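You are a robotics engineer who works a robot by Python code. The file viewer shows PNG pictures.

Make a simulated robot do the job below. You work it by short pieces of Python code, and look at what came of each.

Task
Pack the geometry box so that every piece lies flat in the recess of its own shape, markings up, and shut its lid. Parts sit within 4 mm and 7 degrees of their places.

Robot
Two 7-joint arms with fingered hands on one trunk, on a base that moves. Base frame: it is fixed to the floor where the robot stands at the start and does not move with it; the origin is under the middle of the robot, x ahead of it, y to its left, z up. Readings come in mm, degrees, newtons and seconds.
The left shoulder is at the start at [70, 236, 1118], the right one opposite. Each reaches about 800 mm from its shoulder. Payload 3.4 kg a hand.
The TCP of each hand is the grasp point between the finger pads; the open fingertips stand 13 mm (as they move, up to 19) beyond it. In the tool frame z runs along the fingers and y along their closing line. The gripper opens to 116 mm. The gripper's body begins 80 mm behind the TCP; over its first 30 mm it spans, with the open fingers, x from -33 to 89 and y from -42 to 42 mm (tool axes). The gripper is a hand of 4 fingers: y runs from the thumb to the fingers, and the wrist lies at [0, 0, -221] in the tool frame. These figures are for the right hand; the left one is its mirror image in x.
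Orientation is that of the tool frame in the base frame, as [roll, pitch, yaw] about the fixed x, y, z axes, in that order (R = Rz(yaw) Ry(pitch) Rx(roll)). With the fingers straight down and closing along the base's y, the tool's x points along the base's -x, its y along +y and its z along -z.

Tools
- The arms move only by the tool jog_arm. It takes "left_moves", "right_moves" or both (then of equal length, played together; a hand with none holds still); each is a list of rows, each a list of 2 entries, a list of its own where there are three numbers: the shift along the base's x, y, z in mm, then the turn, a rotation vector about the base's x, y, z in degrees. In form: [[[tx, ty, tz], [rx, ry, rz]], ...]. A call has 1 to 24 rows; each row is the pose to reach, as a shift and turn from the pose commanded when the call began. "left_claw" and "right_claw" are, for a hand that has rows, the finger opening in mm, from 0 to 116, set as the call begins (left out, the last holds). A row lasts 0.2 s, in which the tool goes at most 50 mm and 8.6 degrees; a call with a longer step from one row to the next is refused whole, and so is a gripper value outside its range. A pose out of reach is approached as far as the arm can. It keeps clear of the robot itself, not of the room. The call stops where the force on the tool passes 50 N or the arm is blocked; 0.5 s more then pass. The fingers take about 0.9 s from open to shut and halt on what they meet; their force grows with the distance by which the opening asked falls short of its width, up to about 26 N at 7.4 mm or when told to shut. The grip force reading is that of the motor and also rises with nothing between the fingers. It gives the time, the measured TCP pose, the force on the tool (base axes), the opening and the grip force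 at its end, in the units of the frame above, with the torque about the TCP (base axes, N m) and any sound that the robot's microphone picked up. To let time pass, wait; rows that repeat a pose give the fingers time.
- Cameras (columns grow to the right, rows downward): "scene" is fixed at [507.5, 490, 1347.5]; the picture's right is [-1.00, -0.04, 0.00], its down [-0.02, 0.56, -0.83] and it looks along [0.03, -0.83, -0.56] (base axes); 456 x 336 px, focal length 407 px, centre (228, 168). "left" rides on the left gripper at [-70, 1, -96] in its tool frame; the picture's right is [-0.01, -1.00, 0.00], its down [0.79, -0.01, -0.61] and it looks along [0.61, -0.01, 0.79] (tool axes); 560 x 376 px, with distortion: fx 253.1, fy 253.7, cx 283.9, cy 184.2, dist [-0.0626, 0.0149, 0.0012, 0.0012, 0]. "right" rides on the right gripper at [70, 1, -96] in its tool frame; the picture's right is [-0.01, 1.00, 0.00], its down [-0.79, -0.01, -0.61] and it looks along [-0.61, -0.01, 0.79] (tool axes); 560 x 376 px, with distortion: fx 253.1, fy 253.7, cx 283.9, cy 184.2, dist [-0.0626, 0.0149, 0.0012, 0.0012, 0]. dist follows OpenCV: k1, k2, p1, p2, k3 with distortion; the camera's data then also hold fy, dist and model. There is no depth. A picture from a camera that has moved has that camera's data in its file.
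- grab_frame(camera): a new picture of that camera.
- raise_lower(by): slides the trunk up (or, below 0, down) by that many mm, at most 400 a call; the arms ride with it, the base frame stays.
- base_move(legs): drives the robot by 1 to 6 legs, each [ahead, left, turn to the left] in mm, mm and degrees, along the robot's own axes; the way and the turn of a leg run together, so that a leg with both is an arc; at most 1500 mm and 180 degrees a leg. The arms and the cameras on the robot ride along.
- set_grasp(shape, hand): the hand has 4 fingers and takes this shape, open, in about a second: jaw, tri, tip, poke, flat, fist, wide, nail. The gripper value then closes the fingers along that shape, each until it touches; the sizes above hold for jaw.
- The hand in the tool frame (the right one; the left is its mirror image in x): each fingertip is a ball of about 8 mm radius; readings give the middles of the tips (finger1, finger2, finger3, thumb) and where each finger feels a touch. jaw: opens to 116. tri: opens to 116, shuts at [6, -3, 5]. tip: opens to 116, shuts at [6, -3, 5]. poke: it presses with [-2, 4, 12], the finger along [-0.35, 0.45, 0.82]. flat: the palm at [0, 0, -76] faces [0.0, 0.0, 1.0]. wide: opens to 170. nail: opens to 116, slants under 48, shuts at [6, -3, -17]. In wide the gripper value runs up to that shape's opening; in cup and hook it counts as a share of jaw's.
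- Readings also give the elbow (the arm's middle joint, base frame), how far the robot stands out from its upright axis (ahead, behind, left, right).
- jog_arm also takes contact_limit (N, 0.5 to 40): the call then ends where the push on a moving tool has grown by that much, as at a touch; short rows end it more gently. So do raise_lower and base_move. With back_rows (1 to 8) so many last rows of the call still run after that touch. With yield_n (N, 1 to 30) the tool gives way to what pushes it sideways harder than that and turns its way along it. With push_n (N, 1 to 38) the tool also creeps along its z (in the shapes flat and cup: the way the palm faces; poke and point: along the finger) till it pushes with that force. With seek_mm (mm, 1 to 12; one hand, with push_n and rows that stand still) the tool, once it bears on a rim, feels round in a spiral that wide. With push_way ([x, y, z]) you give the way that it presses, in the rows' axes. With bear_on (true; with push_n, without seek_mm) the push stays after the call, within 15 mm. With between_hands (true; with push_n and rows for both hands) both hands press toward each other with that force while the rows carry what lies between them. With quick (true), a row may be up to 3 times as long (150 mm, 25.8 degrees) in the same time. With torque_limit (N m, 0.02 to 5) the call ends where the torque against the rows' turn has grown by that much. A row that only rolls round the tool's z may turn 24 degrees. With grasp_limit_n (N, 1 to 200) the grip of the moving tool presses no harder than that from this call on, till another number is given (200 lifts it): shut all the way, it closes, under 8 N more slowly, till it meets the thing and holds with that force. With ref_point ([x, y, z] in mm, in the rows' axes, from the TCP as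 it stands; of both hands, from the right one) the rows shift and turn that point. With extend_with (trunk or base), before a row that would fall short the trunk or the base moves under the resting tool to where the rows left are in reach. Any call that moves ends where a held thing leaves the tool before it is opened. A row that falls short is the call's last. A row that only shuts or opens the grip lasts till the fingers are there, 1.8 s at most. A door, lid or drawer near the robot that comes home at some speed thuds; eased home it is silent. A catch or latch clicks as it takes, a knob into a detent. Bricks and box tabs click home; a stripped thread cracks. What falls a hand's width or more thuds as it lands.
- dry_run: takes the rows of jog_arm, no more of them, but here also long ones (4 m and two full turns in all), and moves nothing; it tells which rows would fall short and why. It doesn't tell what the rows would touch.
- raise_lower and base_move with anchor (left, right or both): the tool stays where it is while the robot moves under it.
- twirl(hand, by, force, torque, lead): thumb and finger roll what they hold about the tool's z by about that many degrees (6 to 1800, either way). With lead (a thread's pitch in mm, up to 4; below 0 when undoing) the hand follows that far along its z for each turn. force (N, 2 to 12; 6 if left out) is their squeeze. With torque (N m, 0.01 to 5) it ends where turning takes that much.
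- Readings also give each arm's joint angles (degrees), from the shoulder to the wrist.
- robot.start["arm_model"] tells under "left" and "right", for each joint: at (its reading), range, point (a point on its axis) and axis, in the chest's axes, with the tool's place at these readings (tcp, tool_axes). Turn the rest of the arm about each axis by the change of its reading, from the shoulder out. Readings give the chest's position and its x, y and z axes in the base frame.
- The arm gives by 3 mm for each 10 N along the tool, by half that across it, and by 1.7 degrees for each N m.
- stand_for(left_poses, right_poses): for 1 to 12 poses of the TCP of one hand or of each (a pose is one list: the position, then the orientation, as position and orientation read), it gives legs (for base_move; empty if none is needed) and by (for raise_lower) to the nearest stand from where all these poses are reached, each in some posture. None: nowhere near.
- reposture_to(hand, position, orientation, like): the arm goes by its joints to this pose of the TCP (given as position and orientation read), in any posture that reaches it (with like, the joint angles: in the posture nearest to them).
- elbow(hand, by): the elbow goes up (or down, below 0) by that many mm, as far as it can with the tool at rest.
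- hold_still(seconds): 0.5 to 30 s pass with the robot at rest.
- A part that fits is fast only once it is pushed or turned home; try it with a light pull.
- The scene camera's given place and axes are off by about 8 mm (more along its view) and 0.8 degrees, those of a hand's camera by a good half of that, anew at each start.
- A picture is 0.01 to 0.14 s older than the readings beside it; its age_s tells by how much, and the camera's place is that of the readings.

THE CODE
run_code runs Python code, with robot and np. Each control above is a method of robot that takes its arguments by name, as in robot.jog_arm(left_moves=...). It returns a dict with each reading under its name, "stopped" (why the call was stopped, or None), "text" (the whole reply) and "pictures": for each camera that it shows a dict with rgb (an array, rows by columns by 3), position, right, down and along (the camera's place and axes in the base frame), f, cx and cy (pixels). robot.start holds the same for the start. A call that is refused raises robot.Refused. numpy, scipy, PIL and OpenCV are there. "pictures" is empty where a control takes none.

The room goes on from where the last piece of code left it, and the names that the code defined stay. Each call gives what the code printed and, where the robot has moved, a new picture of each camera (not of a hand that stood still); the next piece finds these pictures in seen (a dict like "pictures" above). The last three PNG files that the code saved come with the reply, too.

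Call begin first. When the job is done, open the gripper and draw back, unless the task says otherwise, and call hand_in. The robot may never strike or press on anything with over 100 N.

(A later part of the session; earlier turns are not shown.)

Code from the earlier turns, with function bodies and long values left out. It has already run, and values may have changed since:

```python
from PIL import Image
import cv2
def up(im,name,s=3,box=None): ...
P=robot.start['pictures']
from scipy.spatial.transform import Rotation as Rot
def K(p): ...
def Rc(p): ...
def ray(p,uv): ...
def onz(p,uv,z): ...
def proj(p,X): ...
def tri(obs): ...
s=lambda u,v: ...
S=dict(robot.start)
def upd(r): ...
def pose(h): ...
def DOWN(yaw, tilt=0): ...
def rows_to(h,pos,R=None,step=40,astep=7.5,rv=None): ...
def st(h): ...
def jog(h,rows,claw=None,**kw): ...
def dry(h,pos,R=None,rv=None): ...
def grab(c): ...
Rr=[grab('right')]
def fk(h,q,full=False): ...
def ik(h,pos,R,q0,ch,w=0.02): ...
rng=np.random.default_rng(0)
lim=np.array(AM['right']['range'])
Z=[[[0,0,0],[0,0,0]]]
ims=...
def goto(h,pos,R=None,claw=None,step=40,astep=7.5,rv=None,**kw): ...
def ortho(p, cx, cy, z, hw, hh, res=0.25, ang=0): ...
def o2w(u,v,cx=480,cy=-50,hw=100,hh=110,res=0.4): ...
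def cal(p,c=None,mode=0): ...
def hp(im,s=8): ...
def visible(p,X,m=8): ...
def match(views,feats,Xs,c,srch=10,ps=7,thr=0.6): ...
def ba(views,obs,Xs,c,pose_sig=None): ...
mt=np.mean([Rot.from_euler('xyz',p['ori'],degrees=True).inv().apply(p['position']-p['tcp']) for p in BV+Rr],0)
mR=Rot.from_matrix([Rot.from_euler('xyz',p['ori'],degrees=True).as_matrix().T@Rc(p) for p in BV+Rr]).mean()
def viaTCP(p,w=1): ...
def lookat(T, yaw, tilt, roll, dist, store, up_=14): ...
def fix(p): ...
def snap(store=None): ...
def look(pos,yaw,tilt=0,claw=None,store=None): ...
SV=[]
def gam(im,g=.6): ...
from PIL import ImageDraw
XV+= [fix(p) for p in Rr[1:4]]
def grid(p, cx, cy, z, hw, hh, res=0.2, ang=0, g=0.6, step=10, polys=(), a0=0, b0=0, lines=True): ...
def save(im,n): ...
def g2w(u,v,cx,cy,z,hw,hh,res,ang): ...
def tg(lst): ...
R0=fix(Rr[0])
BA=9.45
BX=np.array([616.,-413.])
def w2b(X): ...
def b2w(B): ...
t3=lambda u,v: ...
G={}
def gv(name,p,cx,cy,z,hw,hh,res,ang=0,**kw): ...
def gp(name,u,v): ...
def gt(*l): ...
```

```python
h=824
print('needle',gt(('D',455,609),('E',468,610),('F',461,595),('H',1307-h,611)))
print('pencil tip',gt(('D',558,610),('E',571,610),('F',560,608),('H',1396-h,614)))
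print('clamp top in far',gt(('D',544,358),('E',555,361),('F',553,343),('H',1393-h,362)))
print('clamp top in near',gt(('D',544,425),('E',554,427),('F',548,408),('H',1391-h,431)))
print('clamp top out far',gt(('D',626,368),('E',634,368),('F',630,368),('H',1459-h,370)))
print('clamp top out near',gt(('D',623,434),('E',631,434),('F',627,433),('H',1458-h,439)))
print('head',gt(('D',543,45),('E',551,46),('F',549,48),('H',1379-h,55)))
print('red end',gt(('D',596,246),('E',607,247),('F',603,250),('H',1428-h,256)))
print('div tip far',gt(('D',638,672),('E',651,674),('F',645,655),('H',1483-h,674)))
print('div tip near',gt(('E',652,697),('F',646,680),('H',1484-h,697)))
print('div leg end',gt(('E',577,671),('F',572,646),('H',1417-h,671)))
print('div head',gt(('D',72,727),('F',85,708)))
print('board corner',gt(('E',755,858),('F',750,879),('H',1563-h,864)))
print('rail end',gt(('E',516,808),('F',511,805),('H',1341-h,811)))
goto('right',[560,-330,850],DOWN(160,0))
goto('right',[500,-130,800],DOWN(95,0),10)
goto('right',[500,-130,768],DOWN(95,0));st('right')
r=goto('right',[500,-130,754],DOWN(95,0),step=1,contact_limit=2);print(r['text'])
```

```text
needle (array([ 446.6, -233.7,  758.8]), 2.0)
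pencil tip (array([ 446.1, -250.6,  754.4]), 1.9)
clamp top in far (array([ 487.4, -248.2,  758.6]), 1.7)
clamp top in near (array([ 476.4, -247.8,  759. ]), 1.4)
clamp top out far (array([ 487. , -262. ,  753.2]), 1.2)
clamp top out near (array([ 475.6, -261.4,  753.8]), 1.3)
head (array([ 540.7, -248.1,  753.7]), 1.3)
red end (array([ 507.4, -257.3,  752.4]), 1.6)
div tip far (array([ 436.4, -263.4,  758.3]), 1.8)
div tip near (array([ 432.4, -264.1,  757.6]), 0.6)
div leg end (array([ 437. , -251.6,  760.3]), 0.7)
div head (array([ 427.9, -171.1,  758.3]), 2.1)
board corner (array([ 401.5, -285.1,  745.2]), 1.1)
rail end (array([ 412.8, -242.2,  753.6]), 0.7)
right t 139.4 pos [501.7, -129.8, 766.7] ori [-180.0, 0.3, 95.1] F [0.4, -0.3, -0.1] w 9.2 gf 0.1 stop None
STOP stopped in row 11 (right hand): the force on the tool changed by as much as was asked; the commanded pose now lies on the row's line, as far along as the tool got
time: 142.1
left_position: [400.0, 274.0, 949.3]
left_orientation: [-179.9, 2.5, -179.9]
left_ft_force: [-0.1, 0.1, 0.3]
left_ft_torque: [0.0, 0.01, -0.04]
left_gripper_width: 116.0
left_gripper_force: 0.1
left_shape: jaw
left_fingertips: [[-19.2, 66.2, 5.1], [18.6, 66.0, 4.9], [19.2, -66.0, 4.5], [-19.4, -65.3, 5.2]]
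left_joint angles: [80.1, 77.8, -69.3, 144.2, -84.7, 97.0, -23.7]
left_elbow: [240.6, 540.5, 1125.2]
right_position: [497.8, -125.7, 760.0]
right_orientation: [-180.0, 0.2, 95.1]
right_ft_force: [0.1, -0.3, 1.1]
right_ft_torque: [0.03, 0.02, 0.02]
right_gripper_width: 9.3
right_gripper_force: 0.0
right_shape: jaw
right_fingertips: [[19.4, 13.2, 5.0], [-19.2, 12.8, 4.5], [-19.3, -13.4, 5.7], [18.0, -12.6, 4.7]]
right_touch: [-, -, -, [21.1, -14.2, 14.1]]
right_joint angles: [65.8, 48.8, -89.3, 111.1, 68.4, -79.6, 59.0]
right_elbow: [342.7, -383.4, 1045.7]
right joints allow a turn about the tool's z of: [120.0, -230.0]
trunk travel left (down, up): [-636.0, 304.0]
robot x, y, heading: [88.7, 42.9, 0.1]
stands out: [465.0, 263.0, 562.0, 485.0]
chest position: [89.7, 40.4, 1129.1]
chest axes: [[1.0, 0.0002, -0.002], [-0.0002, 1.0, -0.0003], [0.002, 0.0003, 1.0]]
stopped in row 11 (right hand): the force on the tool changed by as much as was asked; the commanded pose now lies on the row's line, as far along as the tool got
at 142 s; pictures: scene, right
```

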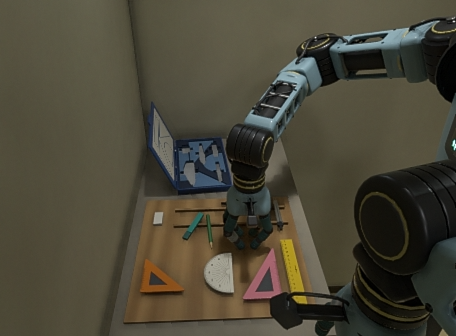

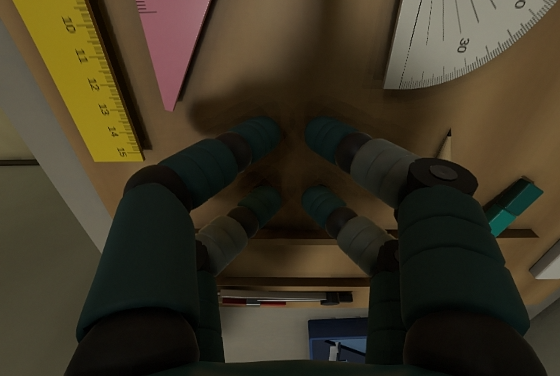

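```python
def rel(d,rv=(0,0,0),n=1,claw=None,hold=0,h='right',**kw):
    rows=[[(np.array(d,float)*i/n).tolist(),(np.array(rv,float)*i/n).tolist()] for i in range(1,n+1)]
    rows+=[rows[-1]]*hold
    return jog(h,rows,claw,**kw)
def rep(r):
    p=r['pictures'].get('right');
    q=p['position']-pose('right')[1].apply(mt) if p else None
    print(S['time'],S['right_position'],q,S['right_orientation'],S['right_elbow'],S['chest position'])
rep(rel([0,0,0]))
rep(rel([0,0,10],n=3))
rep(rel([0,0,0],hold=4))
rep(rel([0,0,0],hold=4))
rep(rel([0,-3,0]))
rep(rel([0,3,0]))
rep(rel([3,0,0]))
rep(rel([-3,0,0]))
rep(rel([0,0,20],n=2))
rep(rel([0,0,-20],n=10))
rep(rel([0,0,20],n=2))
rep(rel([0,0,-20],n=10,contact_limit=2))
```

```text
142.4 [497.8, -125.7, 760.0] None [-180.0, 0.2, 95.1] [342.7, -383.4, 1045.7] [89.7, 40.4, 1129.1]
143.5 [499.5, -127.3, 769.7] None [-180.0, 0.2, 95.1] [342.6, -380.8, 1049.3] [89.9, 40.5, 1129.1]
144.6 [499.3, -127.0, 769.9] None [-180.0, 0.3, 95.1] [343.6, -382.5, 1053.2] [89.8, 40.5, 1129.1]
145.7 [499.4, -127.1, 769.9] None [-180.0, 0.3, 95.1] [343.6, -382.5, 1053.2] [89.8, 40.5, 1129.1]
146.3 [499.5, -129.0, 769.8] None [-180.0, 0.2, 95.1] [340.0, -387.0, 1047.5] [89.8, 40.4, 1129.1]
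146.8 [499.1, -126.3, 770.5] None [-180.0, 0.3, 95.1] [343.8, -382.7, 1051.5] [89.9, 40.6, 1129.1]
147.4 [500.2, -125.7, 770.5] None [-180.0, 0.3, 95.1] [342.8, -382.0, 1051.8] [89.9, 40.5, 1129.1]
148.0 [498.6, -126.4, 769.9] None [-180.0, 0.2, 95.1] [343.3, -384.4, 1050.5] [89.8, 40.5, 1129.1]
148.8 [500.7, -128.1, 788.8] None [-180.0, 0.3, 95.1] [344.8, -385.3, 1055.9] [89.8, 40.5, 1129.1]
151.0 [498.2, -127.0, 772.0] None [-180.0, 0.3, 95.1] [344.0, -382.9, 1051.0] [89.9, 40.5, 1129.1]
151.8 [496.4, -127.6, 791.0] None [-180.0, 0.2, 95.1] [342.8, -388.3, 1057.4] [89.8, 40.5, 1129.0]
154.3 [497.8, -126.5, 771.4] None [-180.0, 0.3, 95.1] [340.2, -387.1, 1048.2] [89.8, 40.5, 1129.1]
at 154 s; pictures: scene, right
```

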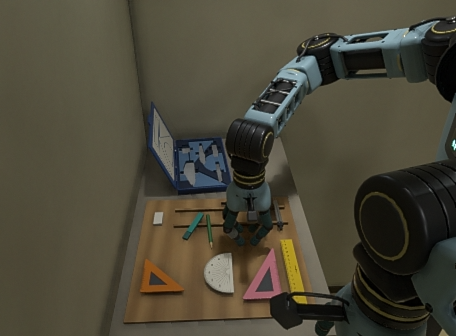

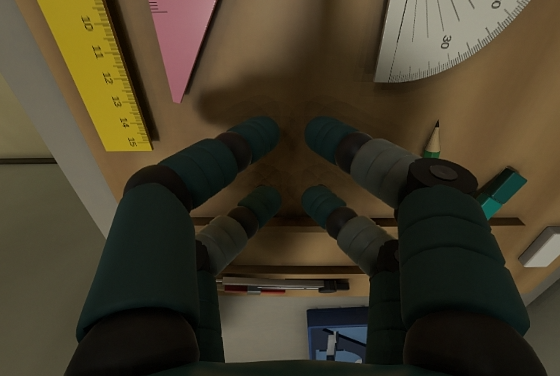

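```python
def meas():
    p=grab('right');q=viaTCP(p,.5);R=Rot.from_matrix(Rc(q))*mR.inv()
    t=q['position']-R.apply(mt);f=cal(q);f['T']=t;f['R']=R
    return t,R,f
def fine(pos,R,tol=0.6,n=6,gain=1.0,**kw):
    pos=np.array(pos,float)
    for i in range(n+1):
        t,Rm,f=meas();d=pos-t;rv=(R*Rm.inv()).as_rotvec(degrees=True)
        if (np.abs(d).max()<tol and np.abs(rv).max()<0.35) or i==n:break
        rel(d*gain,rv,n=int(max(1,np.ceil(np.linalg.norm(d)/15),np.ceil(np.linalg.norm(rv)/5))),hold=1,**kw)
        if S['stopped']:print('STOP',S['stopped']);t,Rm,f=meas();d=pos-t;break
    print('fine',i,'err',-d,-rv,'F',S['right_ft_force'],S.get('right_touch') if 'right_touch' in LAST else '')
    return f
LAST={}
def upd(r):
    global LAST
    LAST=r
    for k,v in r.items():
        if k not in('pictures',): S[k]=v
    return r
def tips(f=None):
    t,R=(f['T'],f['R']) if f else pose('right');return t+R.apply(np.array(S['right_fingertips']))
def hs(): print('w',S['right_gripper_width'],'gf',S['right_gripper_force'],'F',S['right_ft_force'],'tips',S['right_fingertips'],'touch',LAST.get('right_touch'),S['stopped'])
goto('right',[500,-130,810],DOWN(95,0))
A_=np.array([628,-127.5,754.5]);B_=np.array([598.5,-192.4,766.5]);ax=(A_-B_)/np.linalg.norm(A_-B_)
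Rg=DOWN(65.6,-9.5);print(ax,Rg.apply([1,0,0]))
nz=-Rg.apply([0,0,1]);Tg=(A_+B_)/2+ax*9+nz*7
goto('right',Tg+nz*40,Rg,22)
goto('right',Tg+nz*16,Rg)
f=fine(Tg+nz*16,Rg);hs()
def show(f,name='a.png',polys=(),box=(140,0,440,260),s=4,g=.6):
    im=gam(f['rgb'],g)[box[1]:box[3],box[0]:box[2]]
    im=Image.fromarray(cv2.resize(im,None,fx=s,fy=s,interpolation=cv2.INTER_CUBIC));d=ImageDraw.Draw(im)
    for poly,col in polys:
        Q=np.array(poly,float)
        if len(Q)>1: Q=np.concatenate([np.linspace(Q[i],Q[(i+1)%len(Q)],8) for i in range(len(Q))])
        uv=(proj(f,Q)+.5-box[:2])*s-.5
        if len(Q)==1: u,v=uv[0];d.line([(u-5,v),(u+5,v)],fill=col);d.line([(u,v-5),(u,v+5)],fill=col)
        else: d.line([tuple(x) for x in uv],fill=col)
    if name: im.save(name)
    return np.array(im)
sd=np.cross(nz,ax)*5.7
show(f,polys=[([A_+sd,A_-sd,B_-sd,B_+sd],'yellow')]+[([t],'red') for t in tips(f)])
```

```text
[ 0.41  0.9  -0.17] [ 0.41  0.9  -0.17]
fine 6 err [ 0.74 -0.22  0.31] [-0.18 -0.09  0.  ] F [-0.1, 0.4, -0.4] 
w 21.1 gf 0.1 F [-0.1, 0.4, -0.4] tips [[18.8, 19.0, 4.7], [-19.0, 19.6, 5.0], [-19.0, -18.9, 5.1], [17.5, -18.5, 5.0]] touch None None
at 161 s; pictures: scene, right, a.png
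```

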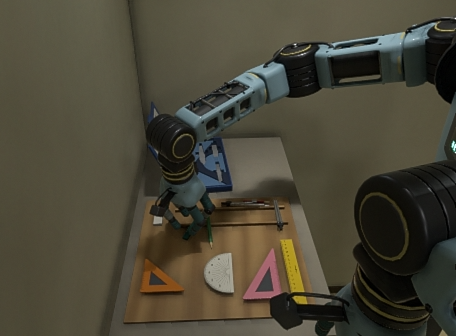

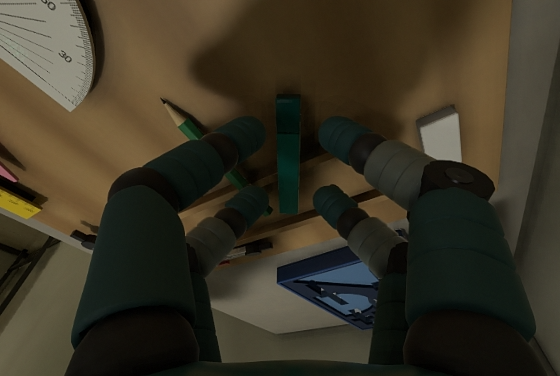

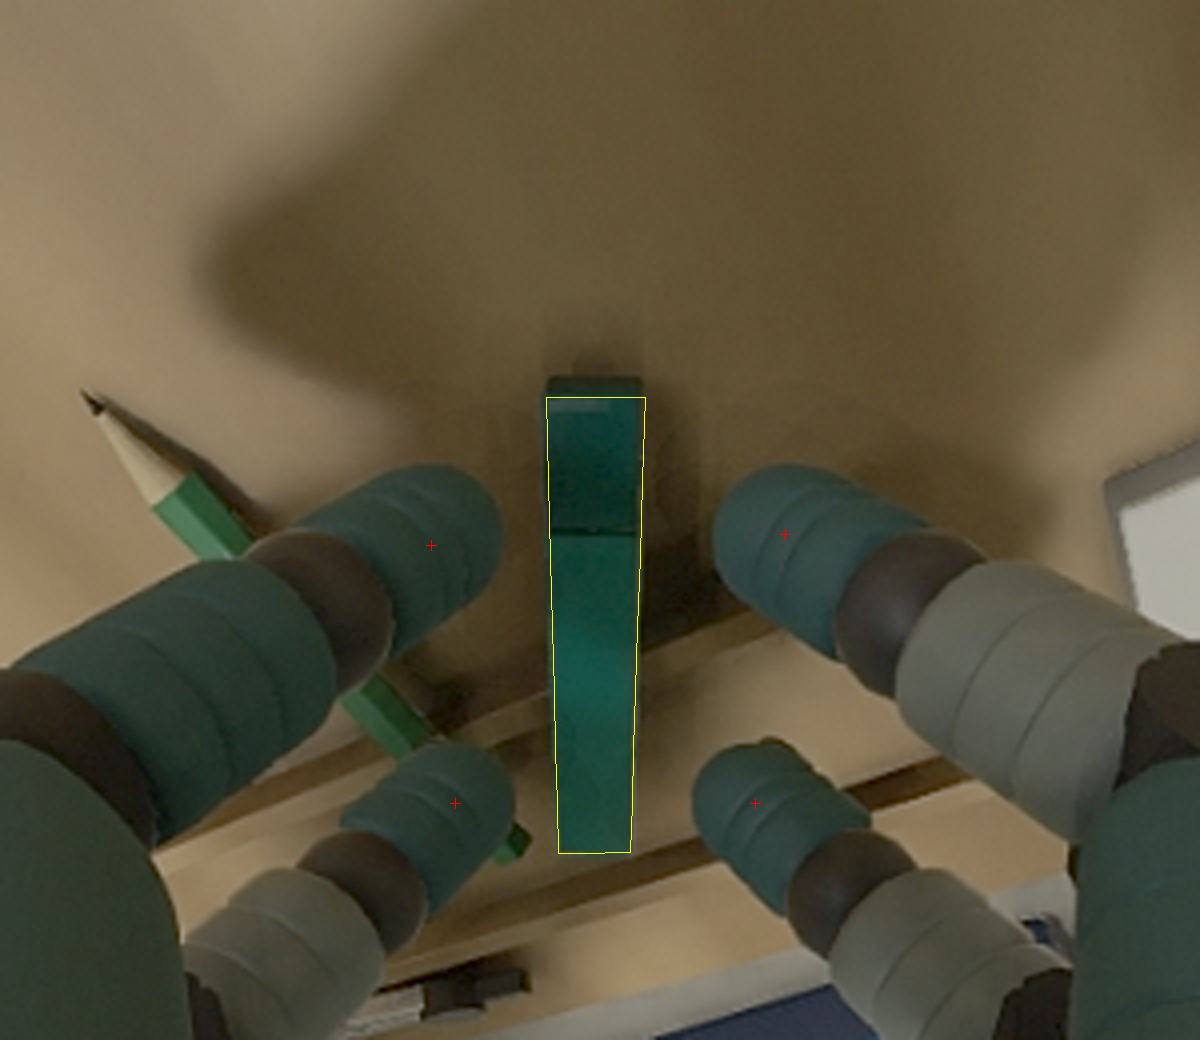

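```python
Tg=Tg-Rg.apply([0,0.7,0])
rel([0,0,0],claw=18,hold=1)
rel(Tg+nz*5-f['T'],n=4,contact_limit=2);hs()
f=fine(Tg+nz*4,Rg,contact_limit=2,n=3)
rel(Tg-f['T'],n=3,contact_limit=2);hs()
t,R,f=meas();print(t-Tg)
show(f,polys=[([A_+sd,A_-sd,B_-sd,B_+sd],'yellow')]+[([t],'red') for t in tips(f)])
```

```text
w 17.9 gf 0.0 F [-0.5, 0.3, -0.3] tips [[18.3, 17.1, 4.8], [-18.6, 17.1, 4.8], [-18.7, -17.7, 4.7], [18.7, -16.9, 4.3]] touch None None
fine 0 err [-0.47 -0.11 -0.47] [-0.24 -0.15 -0.05] F [-0.5, 0.3, -0.3] 
w 17.9 gf 0.0 F [-0.5, 0.2, 0.7] tips [[18.3, 17.1, 4.8], [-18.6, 17.1, 4.8], [-18.7, -17.7, 4.7], [18.7, -16.9, 4.3]] touch None None
[0.75 0.47 1.4 ]
at 165 s; pictures: scene, right, a.png
```

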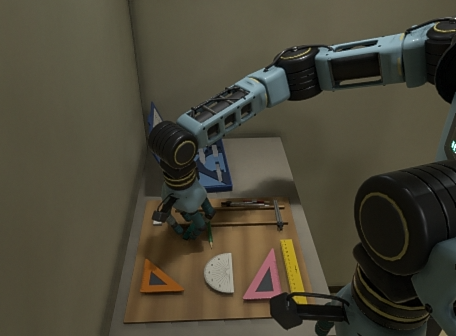

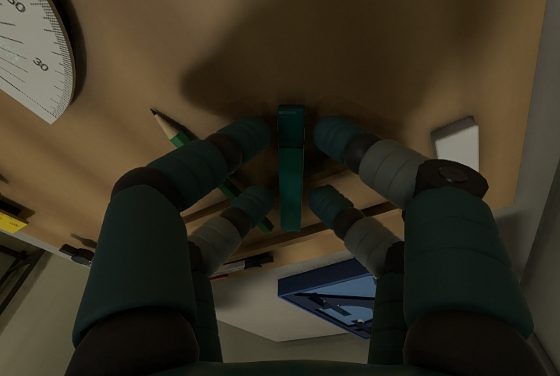

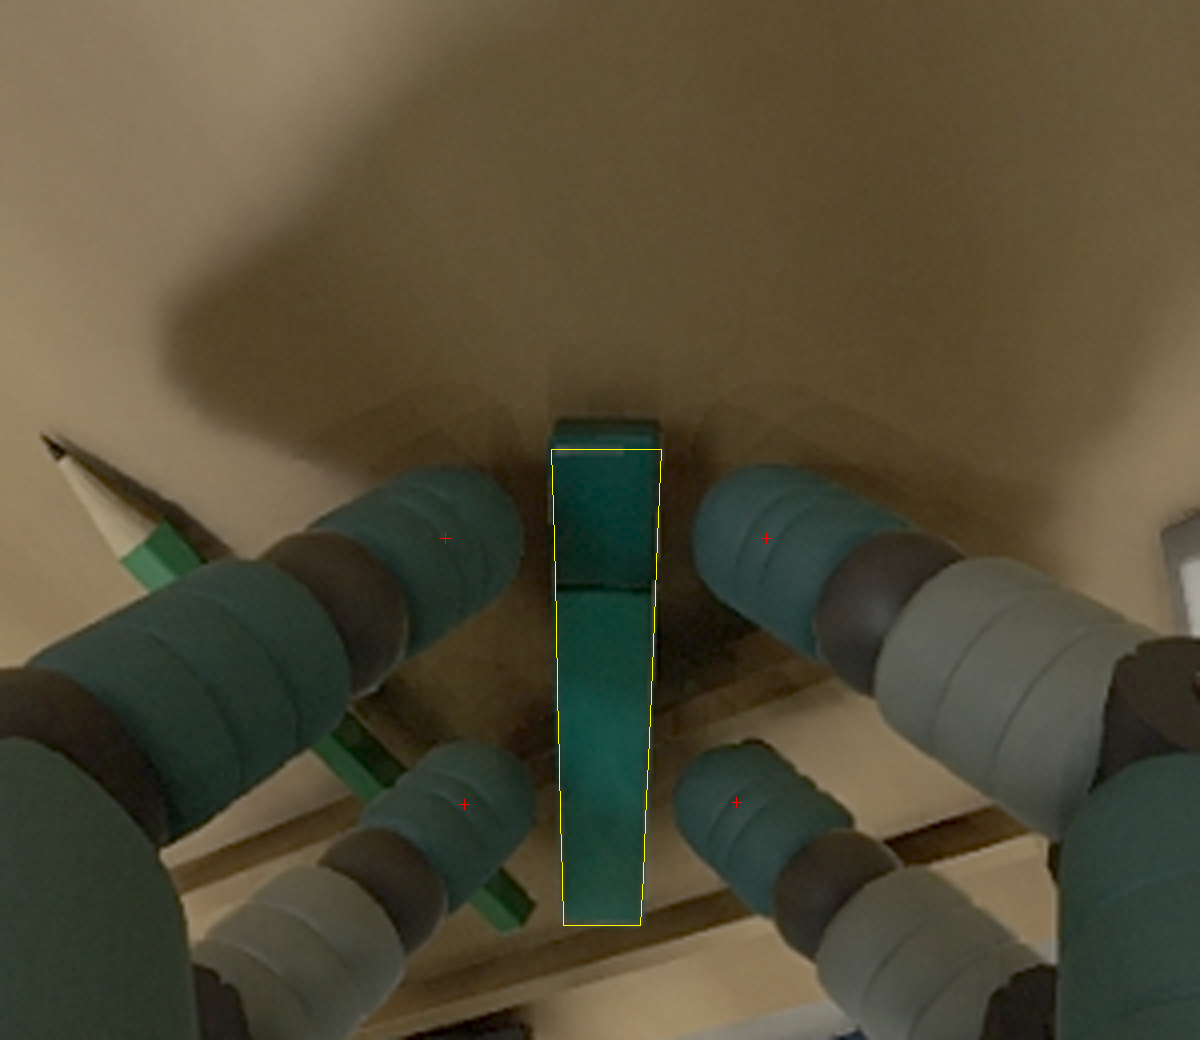

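```python
rel([-.4,-.3,-1.5],n=2,contact_limit=2);hs()
t,R,f0=meas();print(t-Tg)
r=rel([0,0,0],claw=0,hold=3,grasp_limit_n=5);hs()
t,R,f1=meas();print(t-Tg)
show(f1,'a.png',polys=[([A_+sd,A_-sd,B_-sd,B_+sd],'yellow')]+[([t],'red') for t in tips(f1)])
rel([0,0,20],n=4);hs()
t,R,f=meas()
def carry(X,fa,fb): return fb['T']+(fb['R']*fa['R'].inv()).apply(np.array(X)-fa['T'])
show(f,'b.png',polys=[(carry([A_+sd,A_-sd,B_-sd,B_+sd],f1,f),'yellow')]+[([t],'red') for t in tips(f)])
```

```text
w 17.9 gf 0.0 F [-0.2, -1.2, 0.3] tips [[18.3, 17.1, 4.8], [-18.6, 17.1, 4.8], [-18.7, -17.7, 4.7], [18.7, -16.9, 4.3]] touch None None
[ 0.5   0.12 -0.68]
w 7.5 gf 5.0 F [1.1, -0.7, 5.6] tips [[19.4, 6.4, 3.6], [-19.6, 8.8, 2.8], [-19.1, -7.4, 4.1], [18.3, -8.9, 3.6]] touch [[18.4, 2.2, 6.0], [-19.2, 3.3, 6.3], [-17.7, -3.9, 8.8], [20.3, -7.6, 10.0]] None
[ 0.87 -0.47  1.63]
w 6.8 gf 3.5 F [-0.1, 0.4, 0.6] tips [[19.4, 6.4, 3.6], [-19.6, 8.8, 2.8], [-19.3, -7.8, 4.2], [18.3, -8.9, 3.6]] touch [[17.9, 0.7, 5.1], [-19.1, 3.0, 6.8], [-15.1, -7.4, 11.9], None] None
at 168 s; pictures: scene, right, a.png, b.png
```

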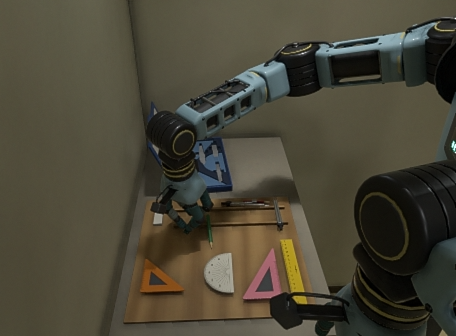

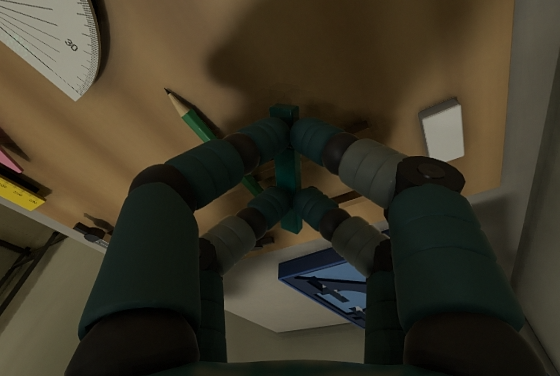

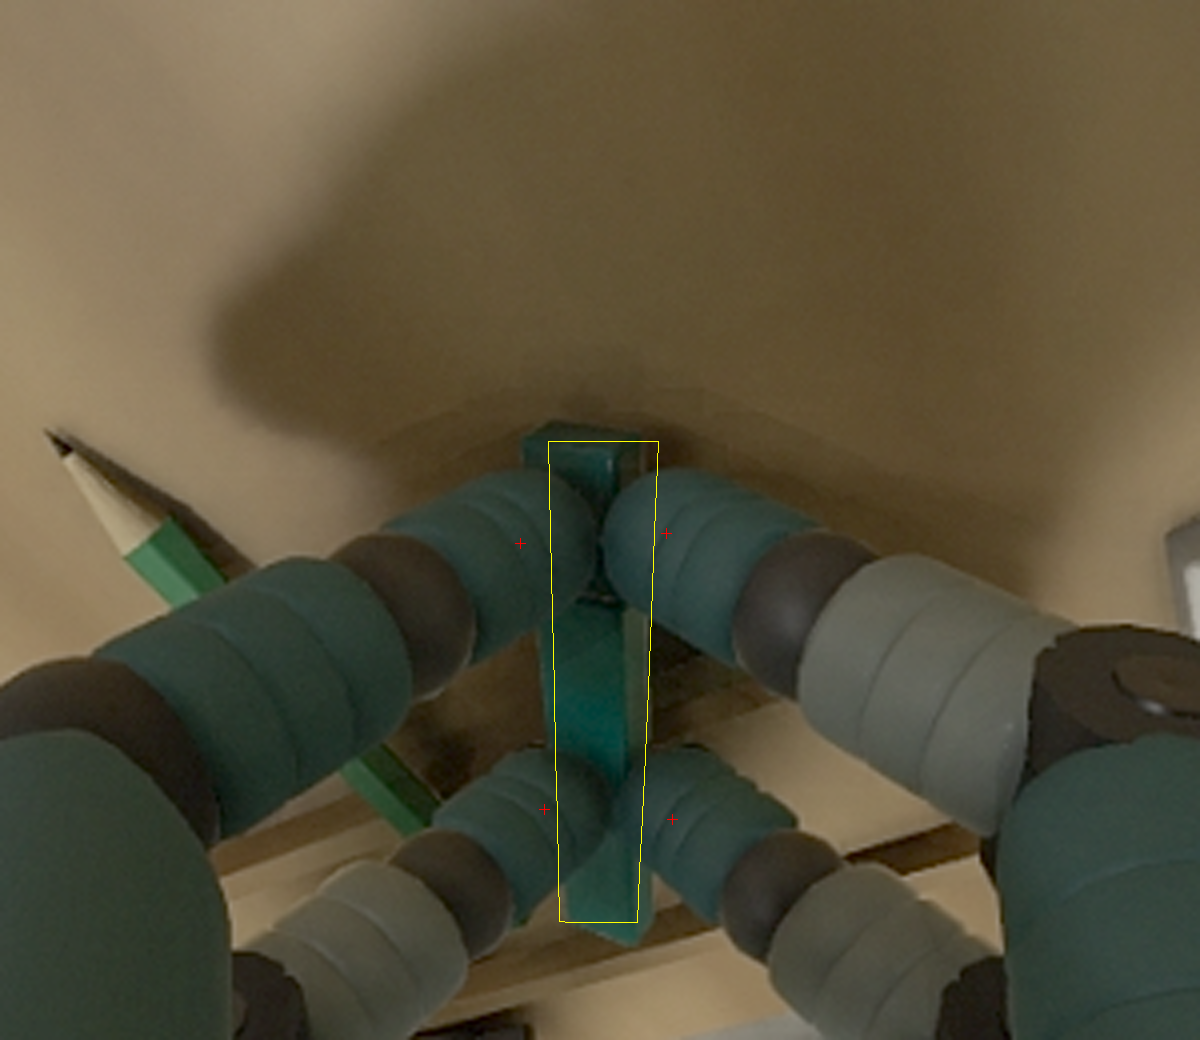

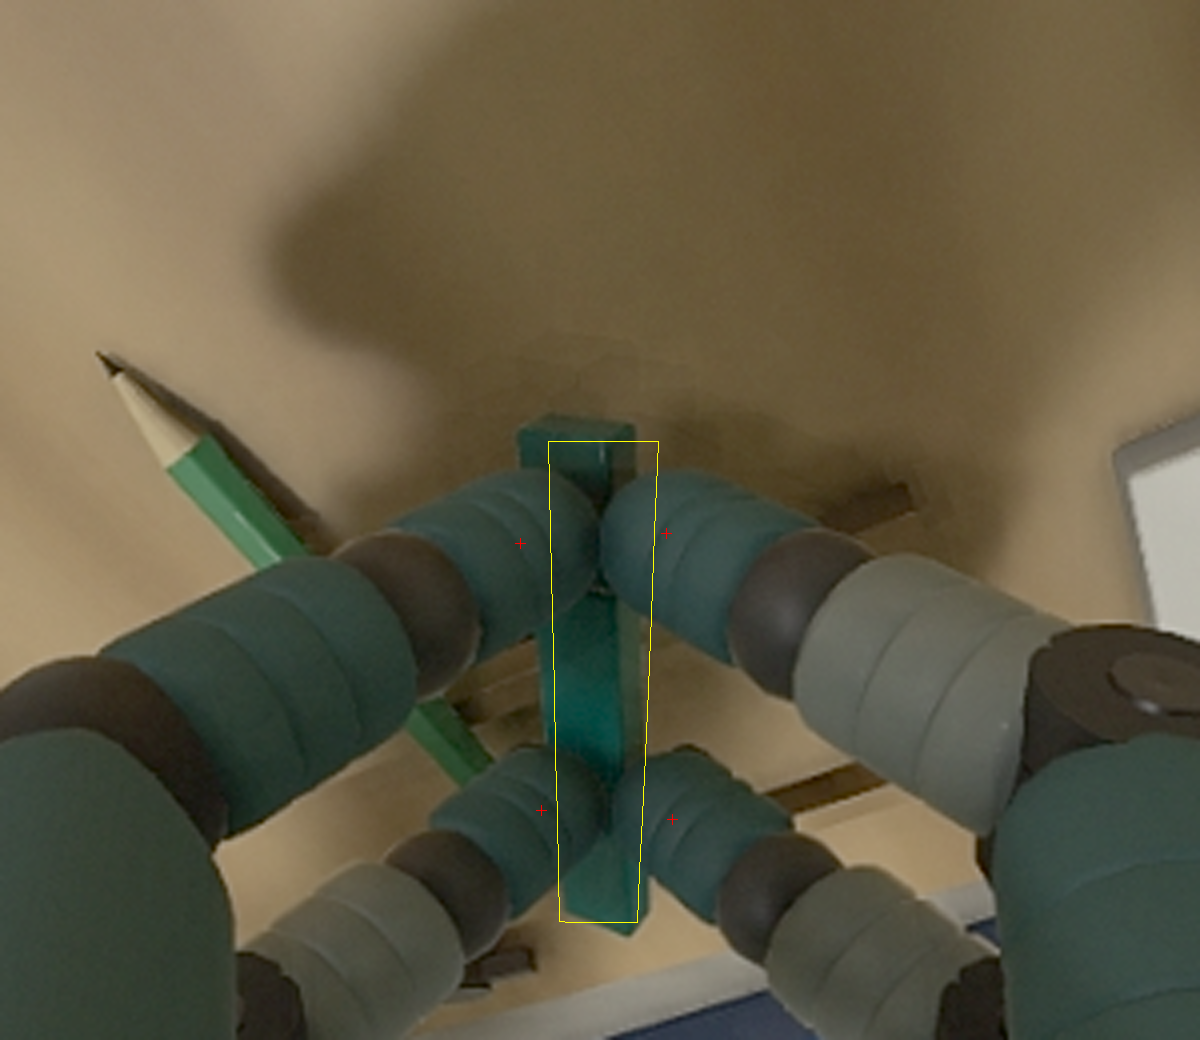

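```python
goto('right',[515,-125,790],DOWN(65,0),step=12,astep=3);hs()
goto('right',[515,-125,772],DOWN(65,0),step=6);hs()
rel([0,0,-10],n=8,contact_limit=1.5);hs();st('right')
t,R,f=meas();show(f,'a.png')
```

```text
STOP stopped in row 4 (right hand): the held thing left the tool; the commanded pose is now the measured one
w 6.3 gf 3.5 F [-0.6, -1.0, -0.7] tips [[19.8, 5.8, 2.5], [-19.4, 8.0, 2.7], [-18.8, -5.6, 3.3], [18.3, -8.9, 3.6]] touch None stopped in row 4 (right hand): the held thing left the tool; the commanded pose is now the measured one
w 0.0 gf 4.9 F [-0.4, -0.2, 0.2] tips [[19.2, 5.8, 4.4], [-19.1, 6.5, 5.8], [-18.7, -5.0, 5.1], [17.5, -7.4, 3.8]] touch None None
w 0.0 gf 4.5 F [0.5, 0.4, 0.1] tips [[19.2, 5.8, 4.4], [-19.1, 6.5, 5.8], [-18.7, -5.0, 5.1], [17.5, -7.4, 3.8]] touch None None
right t 174.6 pos [515.7, -122.4, 763.2] ori [-179.9, 0.1, 64.8] F [0.5, 0.4, 0.1] w 0.0 gf 4.5 stop None
at 175 s; pictures: scene, right, a.png
```

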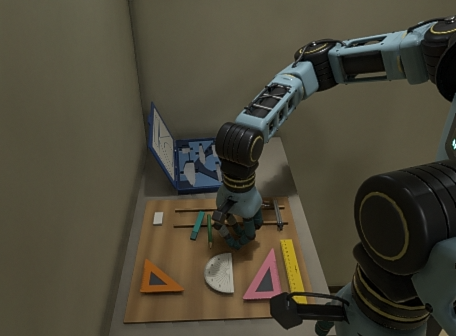

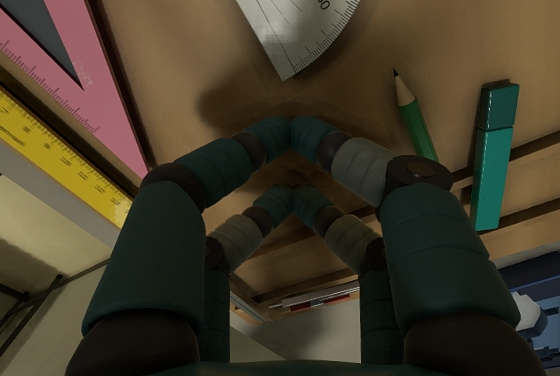

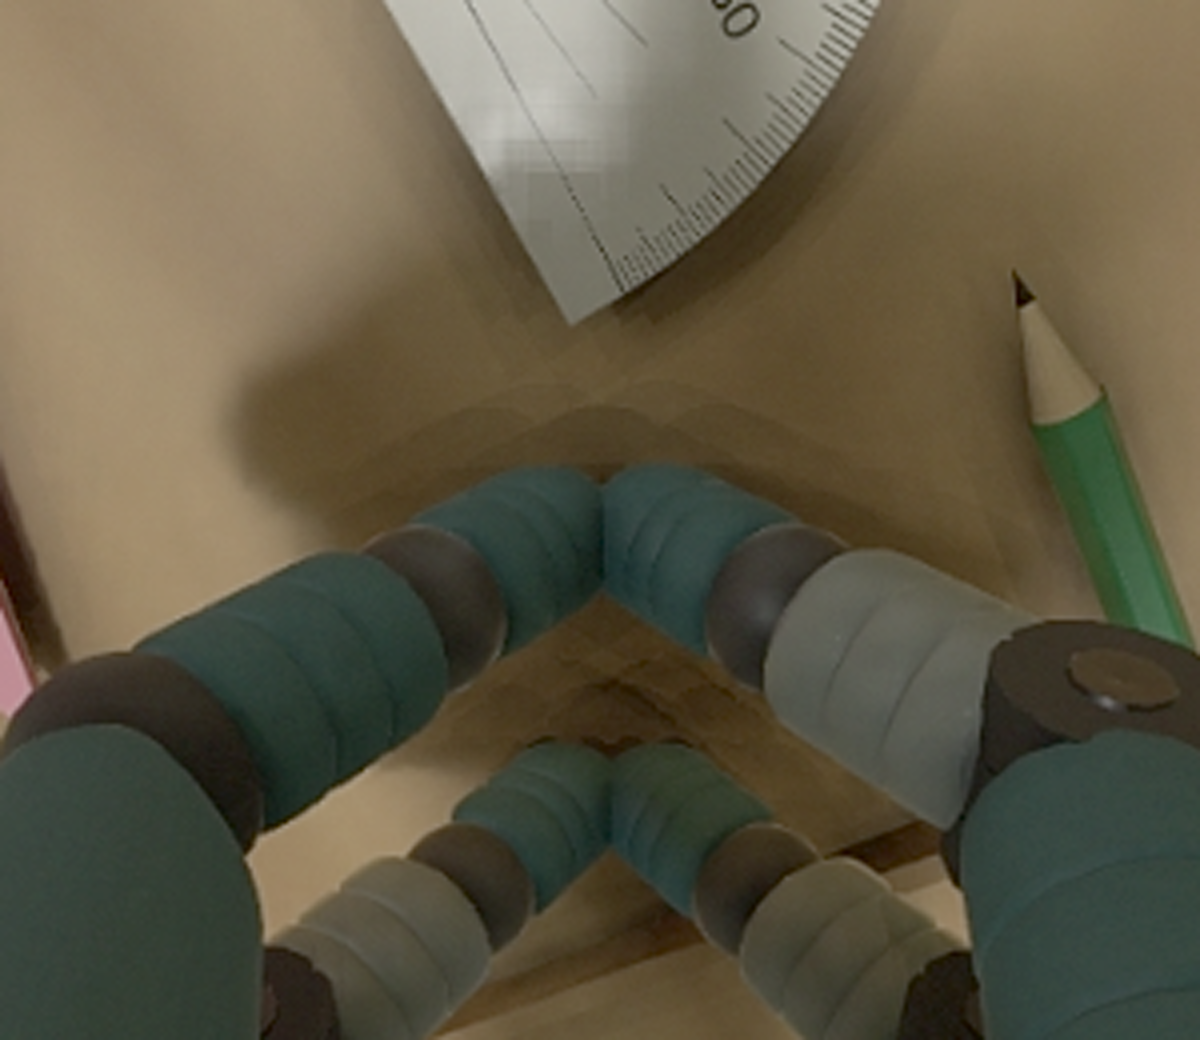

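```python
goto('right',[515,-125,830],DOWN(65,0),40)
ps=P['scene'];al=np.array(ps['along']);pc=np.array(ps['position'])
ch=np.array(S['chest position'])
tz=np.array([0.6,0,0])+0.8*(-np.array(ps['down']));tz-=al*(tz@al);tz/=np.linalg.norm(tz)
for sg in (1,-1):
    tx=sg*al;Rl=Rot.from_matrix(np.array([tx,np.cross(tz,tx),tz]).T);Tl=pc+al*250+tz*20
    for k in range(5):
        q0=np.array(S['left_joint angles']) if k==0 else rng.uniform(lim[:,0],lim[:,1])
        q,e,el=ik('left',Tl,Rl,q0,ch);print(sg,Tl,q.round(),round(e,1),el.round())
```

```text
1 [ 528.09  274.18 1221.41] [ 76.  96. -89. 139. -91. -52. -60.] 0.0 [ 157.  554. 1128.]
1 [ 528.09  274.18 1221.41] [ 154.  133. -147.  143.   14.   13. -172.] 42.5 [105. 489. 960.]
1 [ 528.09  274.18 1221.41] [  84.   25.  147.    2.  164.  105. -164.] 260.6 [ 396.  408. 1079.]
1 [ 528.09  274.18 1221.41] [ 13. -23.  30. 139.  86. -63.  76.] 0.0 [241. 184. 883.]
1 [ 528.09  274.18 1221.41] [  -9.   33.   15.  139.  -24.   12. -149.] 0.0 [150. 432. 900.]
-1 [ 528.09  274.18 1221.41] [ 155.  131. -147.  142. -164.  -12. -172.] 43.1 [109. 493. 964.]
-1 [ 528.09  274.18 1221.41] [ 116.   98. -128.  139.  -93.  -47.  121.] 0.0 [ 152.  552. 1105.]
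-1 [ 528.09  274.18 1221.41] [ 41.  98. -55. 139.  91.  56. -59.] 0.0 [ 162.  553. 1148.]
-1 [ 528.09  274.18 1221.41] [ -17.   49.   26.  139. -164.  -11. -172.] 37.3 [133. 493. 957.]
-1 [ 528.09  274.18 1221.41] [  78.   20.  140.    2.    5. -106. -172.] 255.0 [ 399.  389. 1053.]
at 176 s; pictures: scene, right
```

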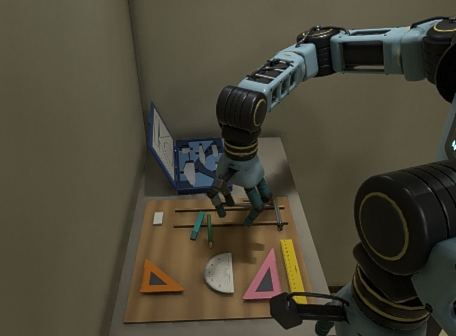

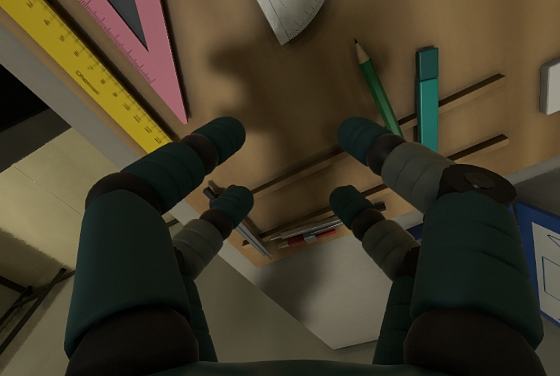

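```python
tx=al;Rl=Rot.from_matrix(np.array([tx,np.cross(tz,tx),tz]).T);Tl=pc+al*220+tz*10
q,e,el=ik('left',Tl,Rl,np.array([76,96,-89,139,-91,-52,-60.]),ch);print(q,e)
upd(robot.reposture_to(hand='left',position=Tl.tolist(),orientation=Rl.as_euler('xyz',degrees=True).tolist(),like=q.tolist()));st('left')
ims=[]
def lview():
    p=grab('scene');t,R=pose('left')
    u=np.arange(-85,85,.2);v=np.arange(-75,25,.2);U,V=np.meshgrid(u,v)
    X=t+R.apply(np.stack([np.full(U.size,-19.),U.ravel(),V.ravel()],1));uv=proj(p,X).reshape(*U.shape,2).astype(np.float32)
    im=Image.fromarray(gam(cv2.remap(p['rgb'],uv[...,0],uv[...,1],cv2.INTER_CUBIC),.7));d=ImageDraw.Draw(im,'RGBA')
    for k in range(-80,81,10):d.line([((k+85)*5,0),((k+85)*5,500)],fill=(255,255,0,50));d.text(((k+85)*5,0),str(k),fill='yellow')
    for k in range(-70,21,10):d.line([(0,(k+75)*5),(850,(k+75)*5)],fill=(255,255,0,50));d.text((0,(k+75)*5),str(k),fill='yellow')
    print(S['left_fingertips']);return np.array(im)
for sh,ws in [('jaw',[80,25,10]),('nail',[40,25,10])]:
    upd(robot.set_grasp(shape=sh,hand='left'))
    for w in ws:
        jog('left',Z*3,w);ims.append(lview())
save(np.hstack([np.vstack(ims[:3]),np.vstack(ims[3:])]),'a.png')
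```

```text
[ 76.42 102.51 -87.75 138.3  -94.82 -51.3  -50.54] 0.002884782871527819
Traceback (most recent call last):
  File "code34", line 4, in <module>
    upd(robot.reposture_to(hand='left',position=Tl.tolist(),orientation=Rl.as_euler('xyz',degrees=True).tolist(),like=q.tolist()));st('left')
        ~~~~~~~~~~~~~~~~~~^^^^^^^^^^^^^^^^^^^^^^^^^^^^^^^^^^^^^^^^^^^^^^^^^^^^^^^^^^^^^^^^^^^^^^^^^^^^^^^^^^^^^^^^^^^^^^^^^^^^^^^
Refused: it found no way there; nothing moved
at 176 s; pictures: scene
```

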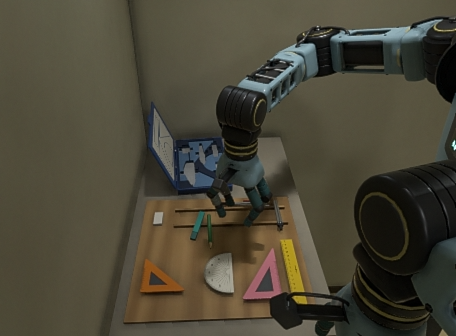

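```python
qL0=np.array(S['left_joint angles']);qL1=q.copy()
def viaq(h,qa,qb,n):
    for i in range(1,n+1):
        qq=qa+(qb-qa)*i/n;p_,R_=fk(h,qq);p_=p_+np.array(S['chest position']);print(p_)
        upd(robot.reposture_to(hand=h,position=p_.tolist(),orientation=Rot.from_matrix(R_).as_euler('xyz',degrees=True).tolist(),like=qq.tolist()))
print([ (fk('left',qL0+(qL1-qL0)*i/4)[0]+ch).round() for i in range(5)])
viaq('left',qL0,qL1,4);st('left')
ims=[]
def lview():
    p=grab('scene');t,R=pose('left')
    u=np.arange(-85,85,.2);v=np.arange(-75,25,.2);U,V=np.meshgrid(u,v)
    X=t+R.apply(np.stack([np.full(U.size,-19.),U.ravel(),V.ravel()],1));uv=proj(p,X).reshape(*U.shape,2).astype(np.float32)
    im=Image.fromarray(gam(cv2.remap(p['rgb'],uv[...,0],uv[...,1],cv2.INTER_CUBIC),.7));d=ImageDraw.Draw(im,'RGBA')
    for k in range(-80,81,10):d.line([((k+85)*5,0),((k+85)*5,500)],fill=(255,255,0,50));d.text(((k+85)*5,0),str(k),fill='yellow')
    for k in range(-70,21,10):d.line([(0,(k+75)*5),(850,(k+75)*5)],fill=(255,255,0,50));d.text((0,(k+75)*5),str(k),fill='yellow')
    print(S['left_fingertips']);return np.array(im)
for sh,ws in [('jaw',[80,25,10]),('nail',[40,25,10])]:
    upd(robot.set_grasp(shape=sh,hand='left'))
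    for w in ws:
        jog('left',Z*3,w);ims.append(lview())
save(np.hstack([np.vstack(ims[:3]),np.vstack(ims[3:])]),'a.png')
```

```text
[array([399., 276., 950.]), array([464., 199., 967.]), array([ 527.,  175., 1042.]), array([ 554.,  215., 1142.]), array([ 521.,  303., 1231.])]
[463.51 198.52 966.95]
[ 526.55  174.68 1041.6 ]
[ 554.28  215.49 1142.48]
[ 520.88  303.6  1227.97]
left t 181.9 pos [522.3, 304.2, 1228.6] ori [-36.7, 34.0, -88.0] F [0.4, 0.8, -0.2] w 116.0 gf 0.1 stop None
[[-19.4, 47.1, 5.0], [19.5, 46.7, 5.0], [18.7, -46.1, 5.7], [-18.6, -48.0, 4.4]]
[[-19.3, 20.4, 4.0], [18.5, 20.7, 5.0], [18.8, -20.8, 5.1], [-19.0, -20.6, 5.7]]
[[-18.9, 11.8, 3.9], [19.1, 11.8, 4.3], [18.0, -12.1, 4.1], [-19.1, -13.0, 3.1]]
[[-18.5, 25.6, -16.7], [19.2, 25.7, -15.8], [19.1, -26.4, -16.4], [-19.0, -25.8, -16.7]]
[[-18.9, 20.2, -17.4], [18.9, 19.4, -17.7], [19.3, -20.3, -18.5], [-18.8, -21.2, -17.4]]
[[-18.6, 10.9, -17.7], [19.5, 11.0, -17.2], [18.6, -12.6, -18.5], [-19.5, -12.1, -17.9]]
at 194 s; pictures: scene, left, a.png
```

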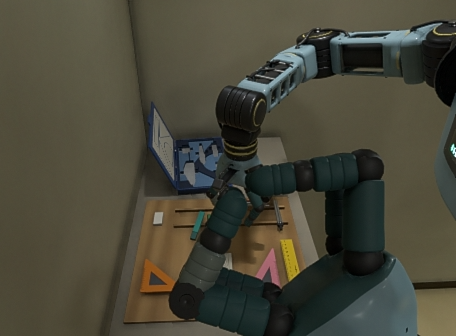

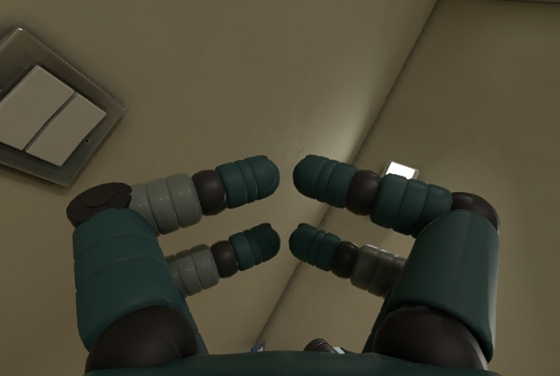

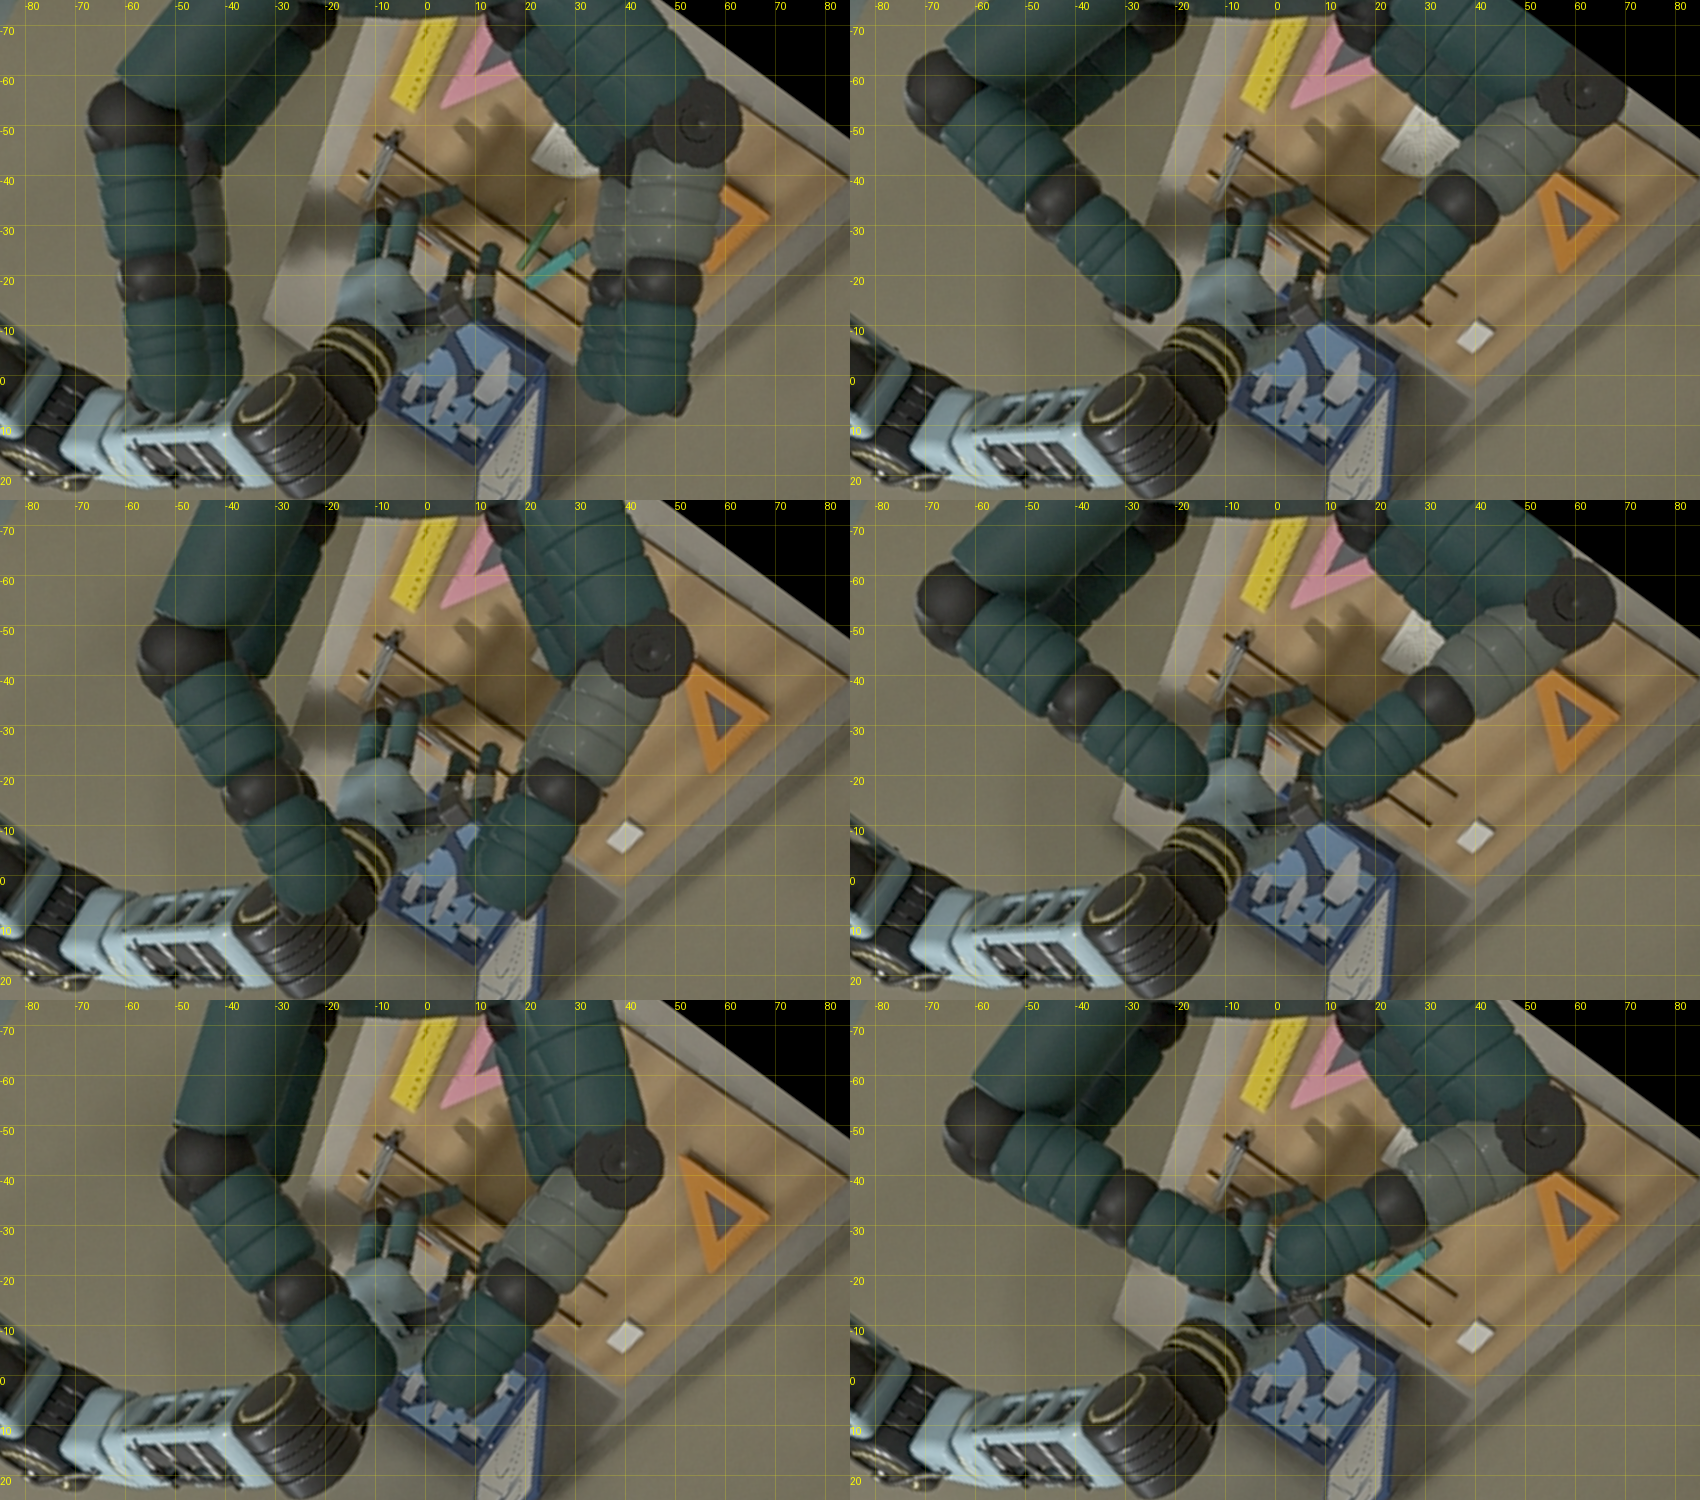

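```python
upd(robot.set_grasp(shape='jaw',hand='left'))
viaq('left',np.array(S['left_joint angles']),qL0,4);st('left')
V2=[]
look([600,-190,800],85,5,116,V2)
look([600,-160,795],185,-5,None,V2)
look([630,-160,795],185,12,None,V2)
look([590,-140,795],15,-5,None,V2)
save(np.hstack([gv('A',V2[0],600,-155,755,55,45,0.14,lines=False),gv('B',V2[1],600,-155,755,55,45,0.14,lines=False)]),'a.png')
save(np.hstack([gv('C',V2[2],600,-155,755,55,45,0.14,lines=False),gv('D',V2[3],600,-155,755,55,45,0.14,lines=False)]),'b.png')
```

```text
[ 553.83  219.23 1139.62]
[ 527.18  177.04 1038.11]
[464.04 199.27 962.22]
[399.14 276.98 944.55]
left t 199.8 pos [401.3, 276.7, 946.1] ori [-179.8, 2.6, -180.0] F [0.6, -0.4, 0.2] w 115.7 gf 0.0 stop None
[ 600.6 -188.7  800.2] [-179.9   -5.2   84.9] [68.8, 49.0, -78.9, 90.2, 79.7, -81.2, 45.1] [344.9, -384.2, 1054.6]
[ 598.6 -159.4  793.5] [ 179.8    4.9 -175. ] [72.8, 45.7, -86.8, 94.2, 73.9, -78.2, -45.4] [360.8, -369.9, 1064.0]
[ 630.9 -160.3  794.9] [-179.8  -11.9 -175. ] [75.4, 27.5, -85.6, 60.2, 85.2, -91.8, -62.4] [405.9, -293.0, 1062.3]
[ 588.1 -141.2  794.6] [179.8   5.   14.8] [72.1, 37.7, -83.6, 85.4, 78.7, -88.5, 122.6] [381.6, -341.4, 1055.2]
at 213 s; pictures: scene, right, left, a.png, b.png
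```

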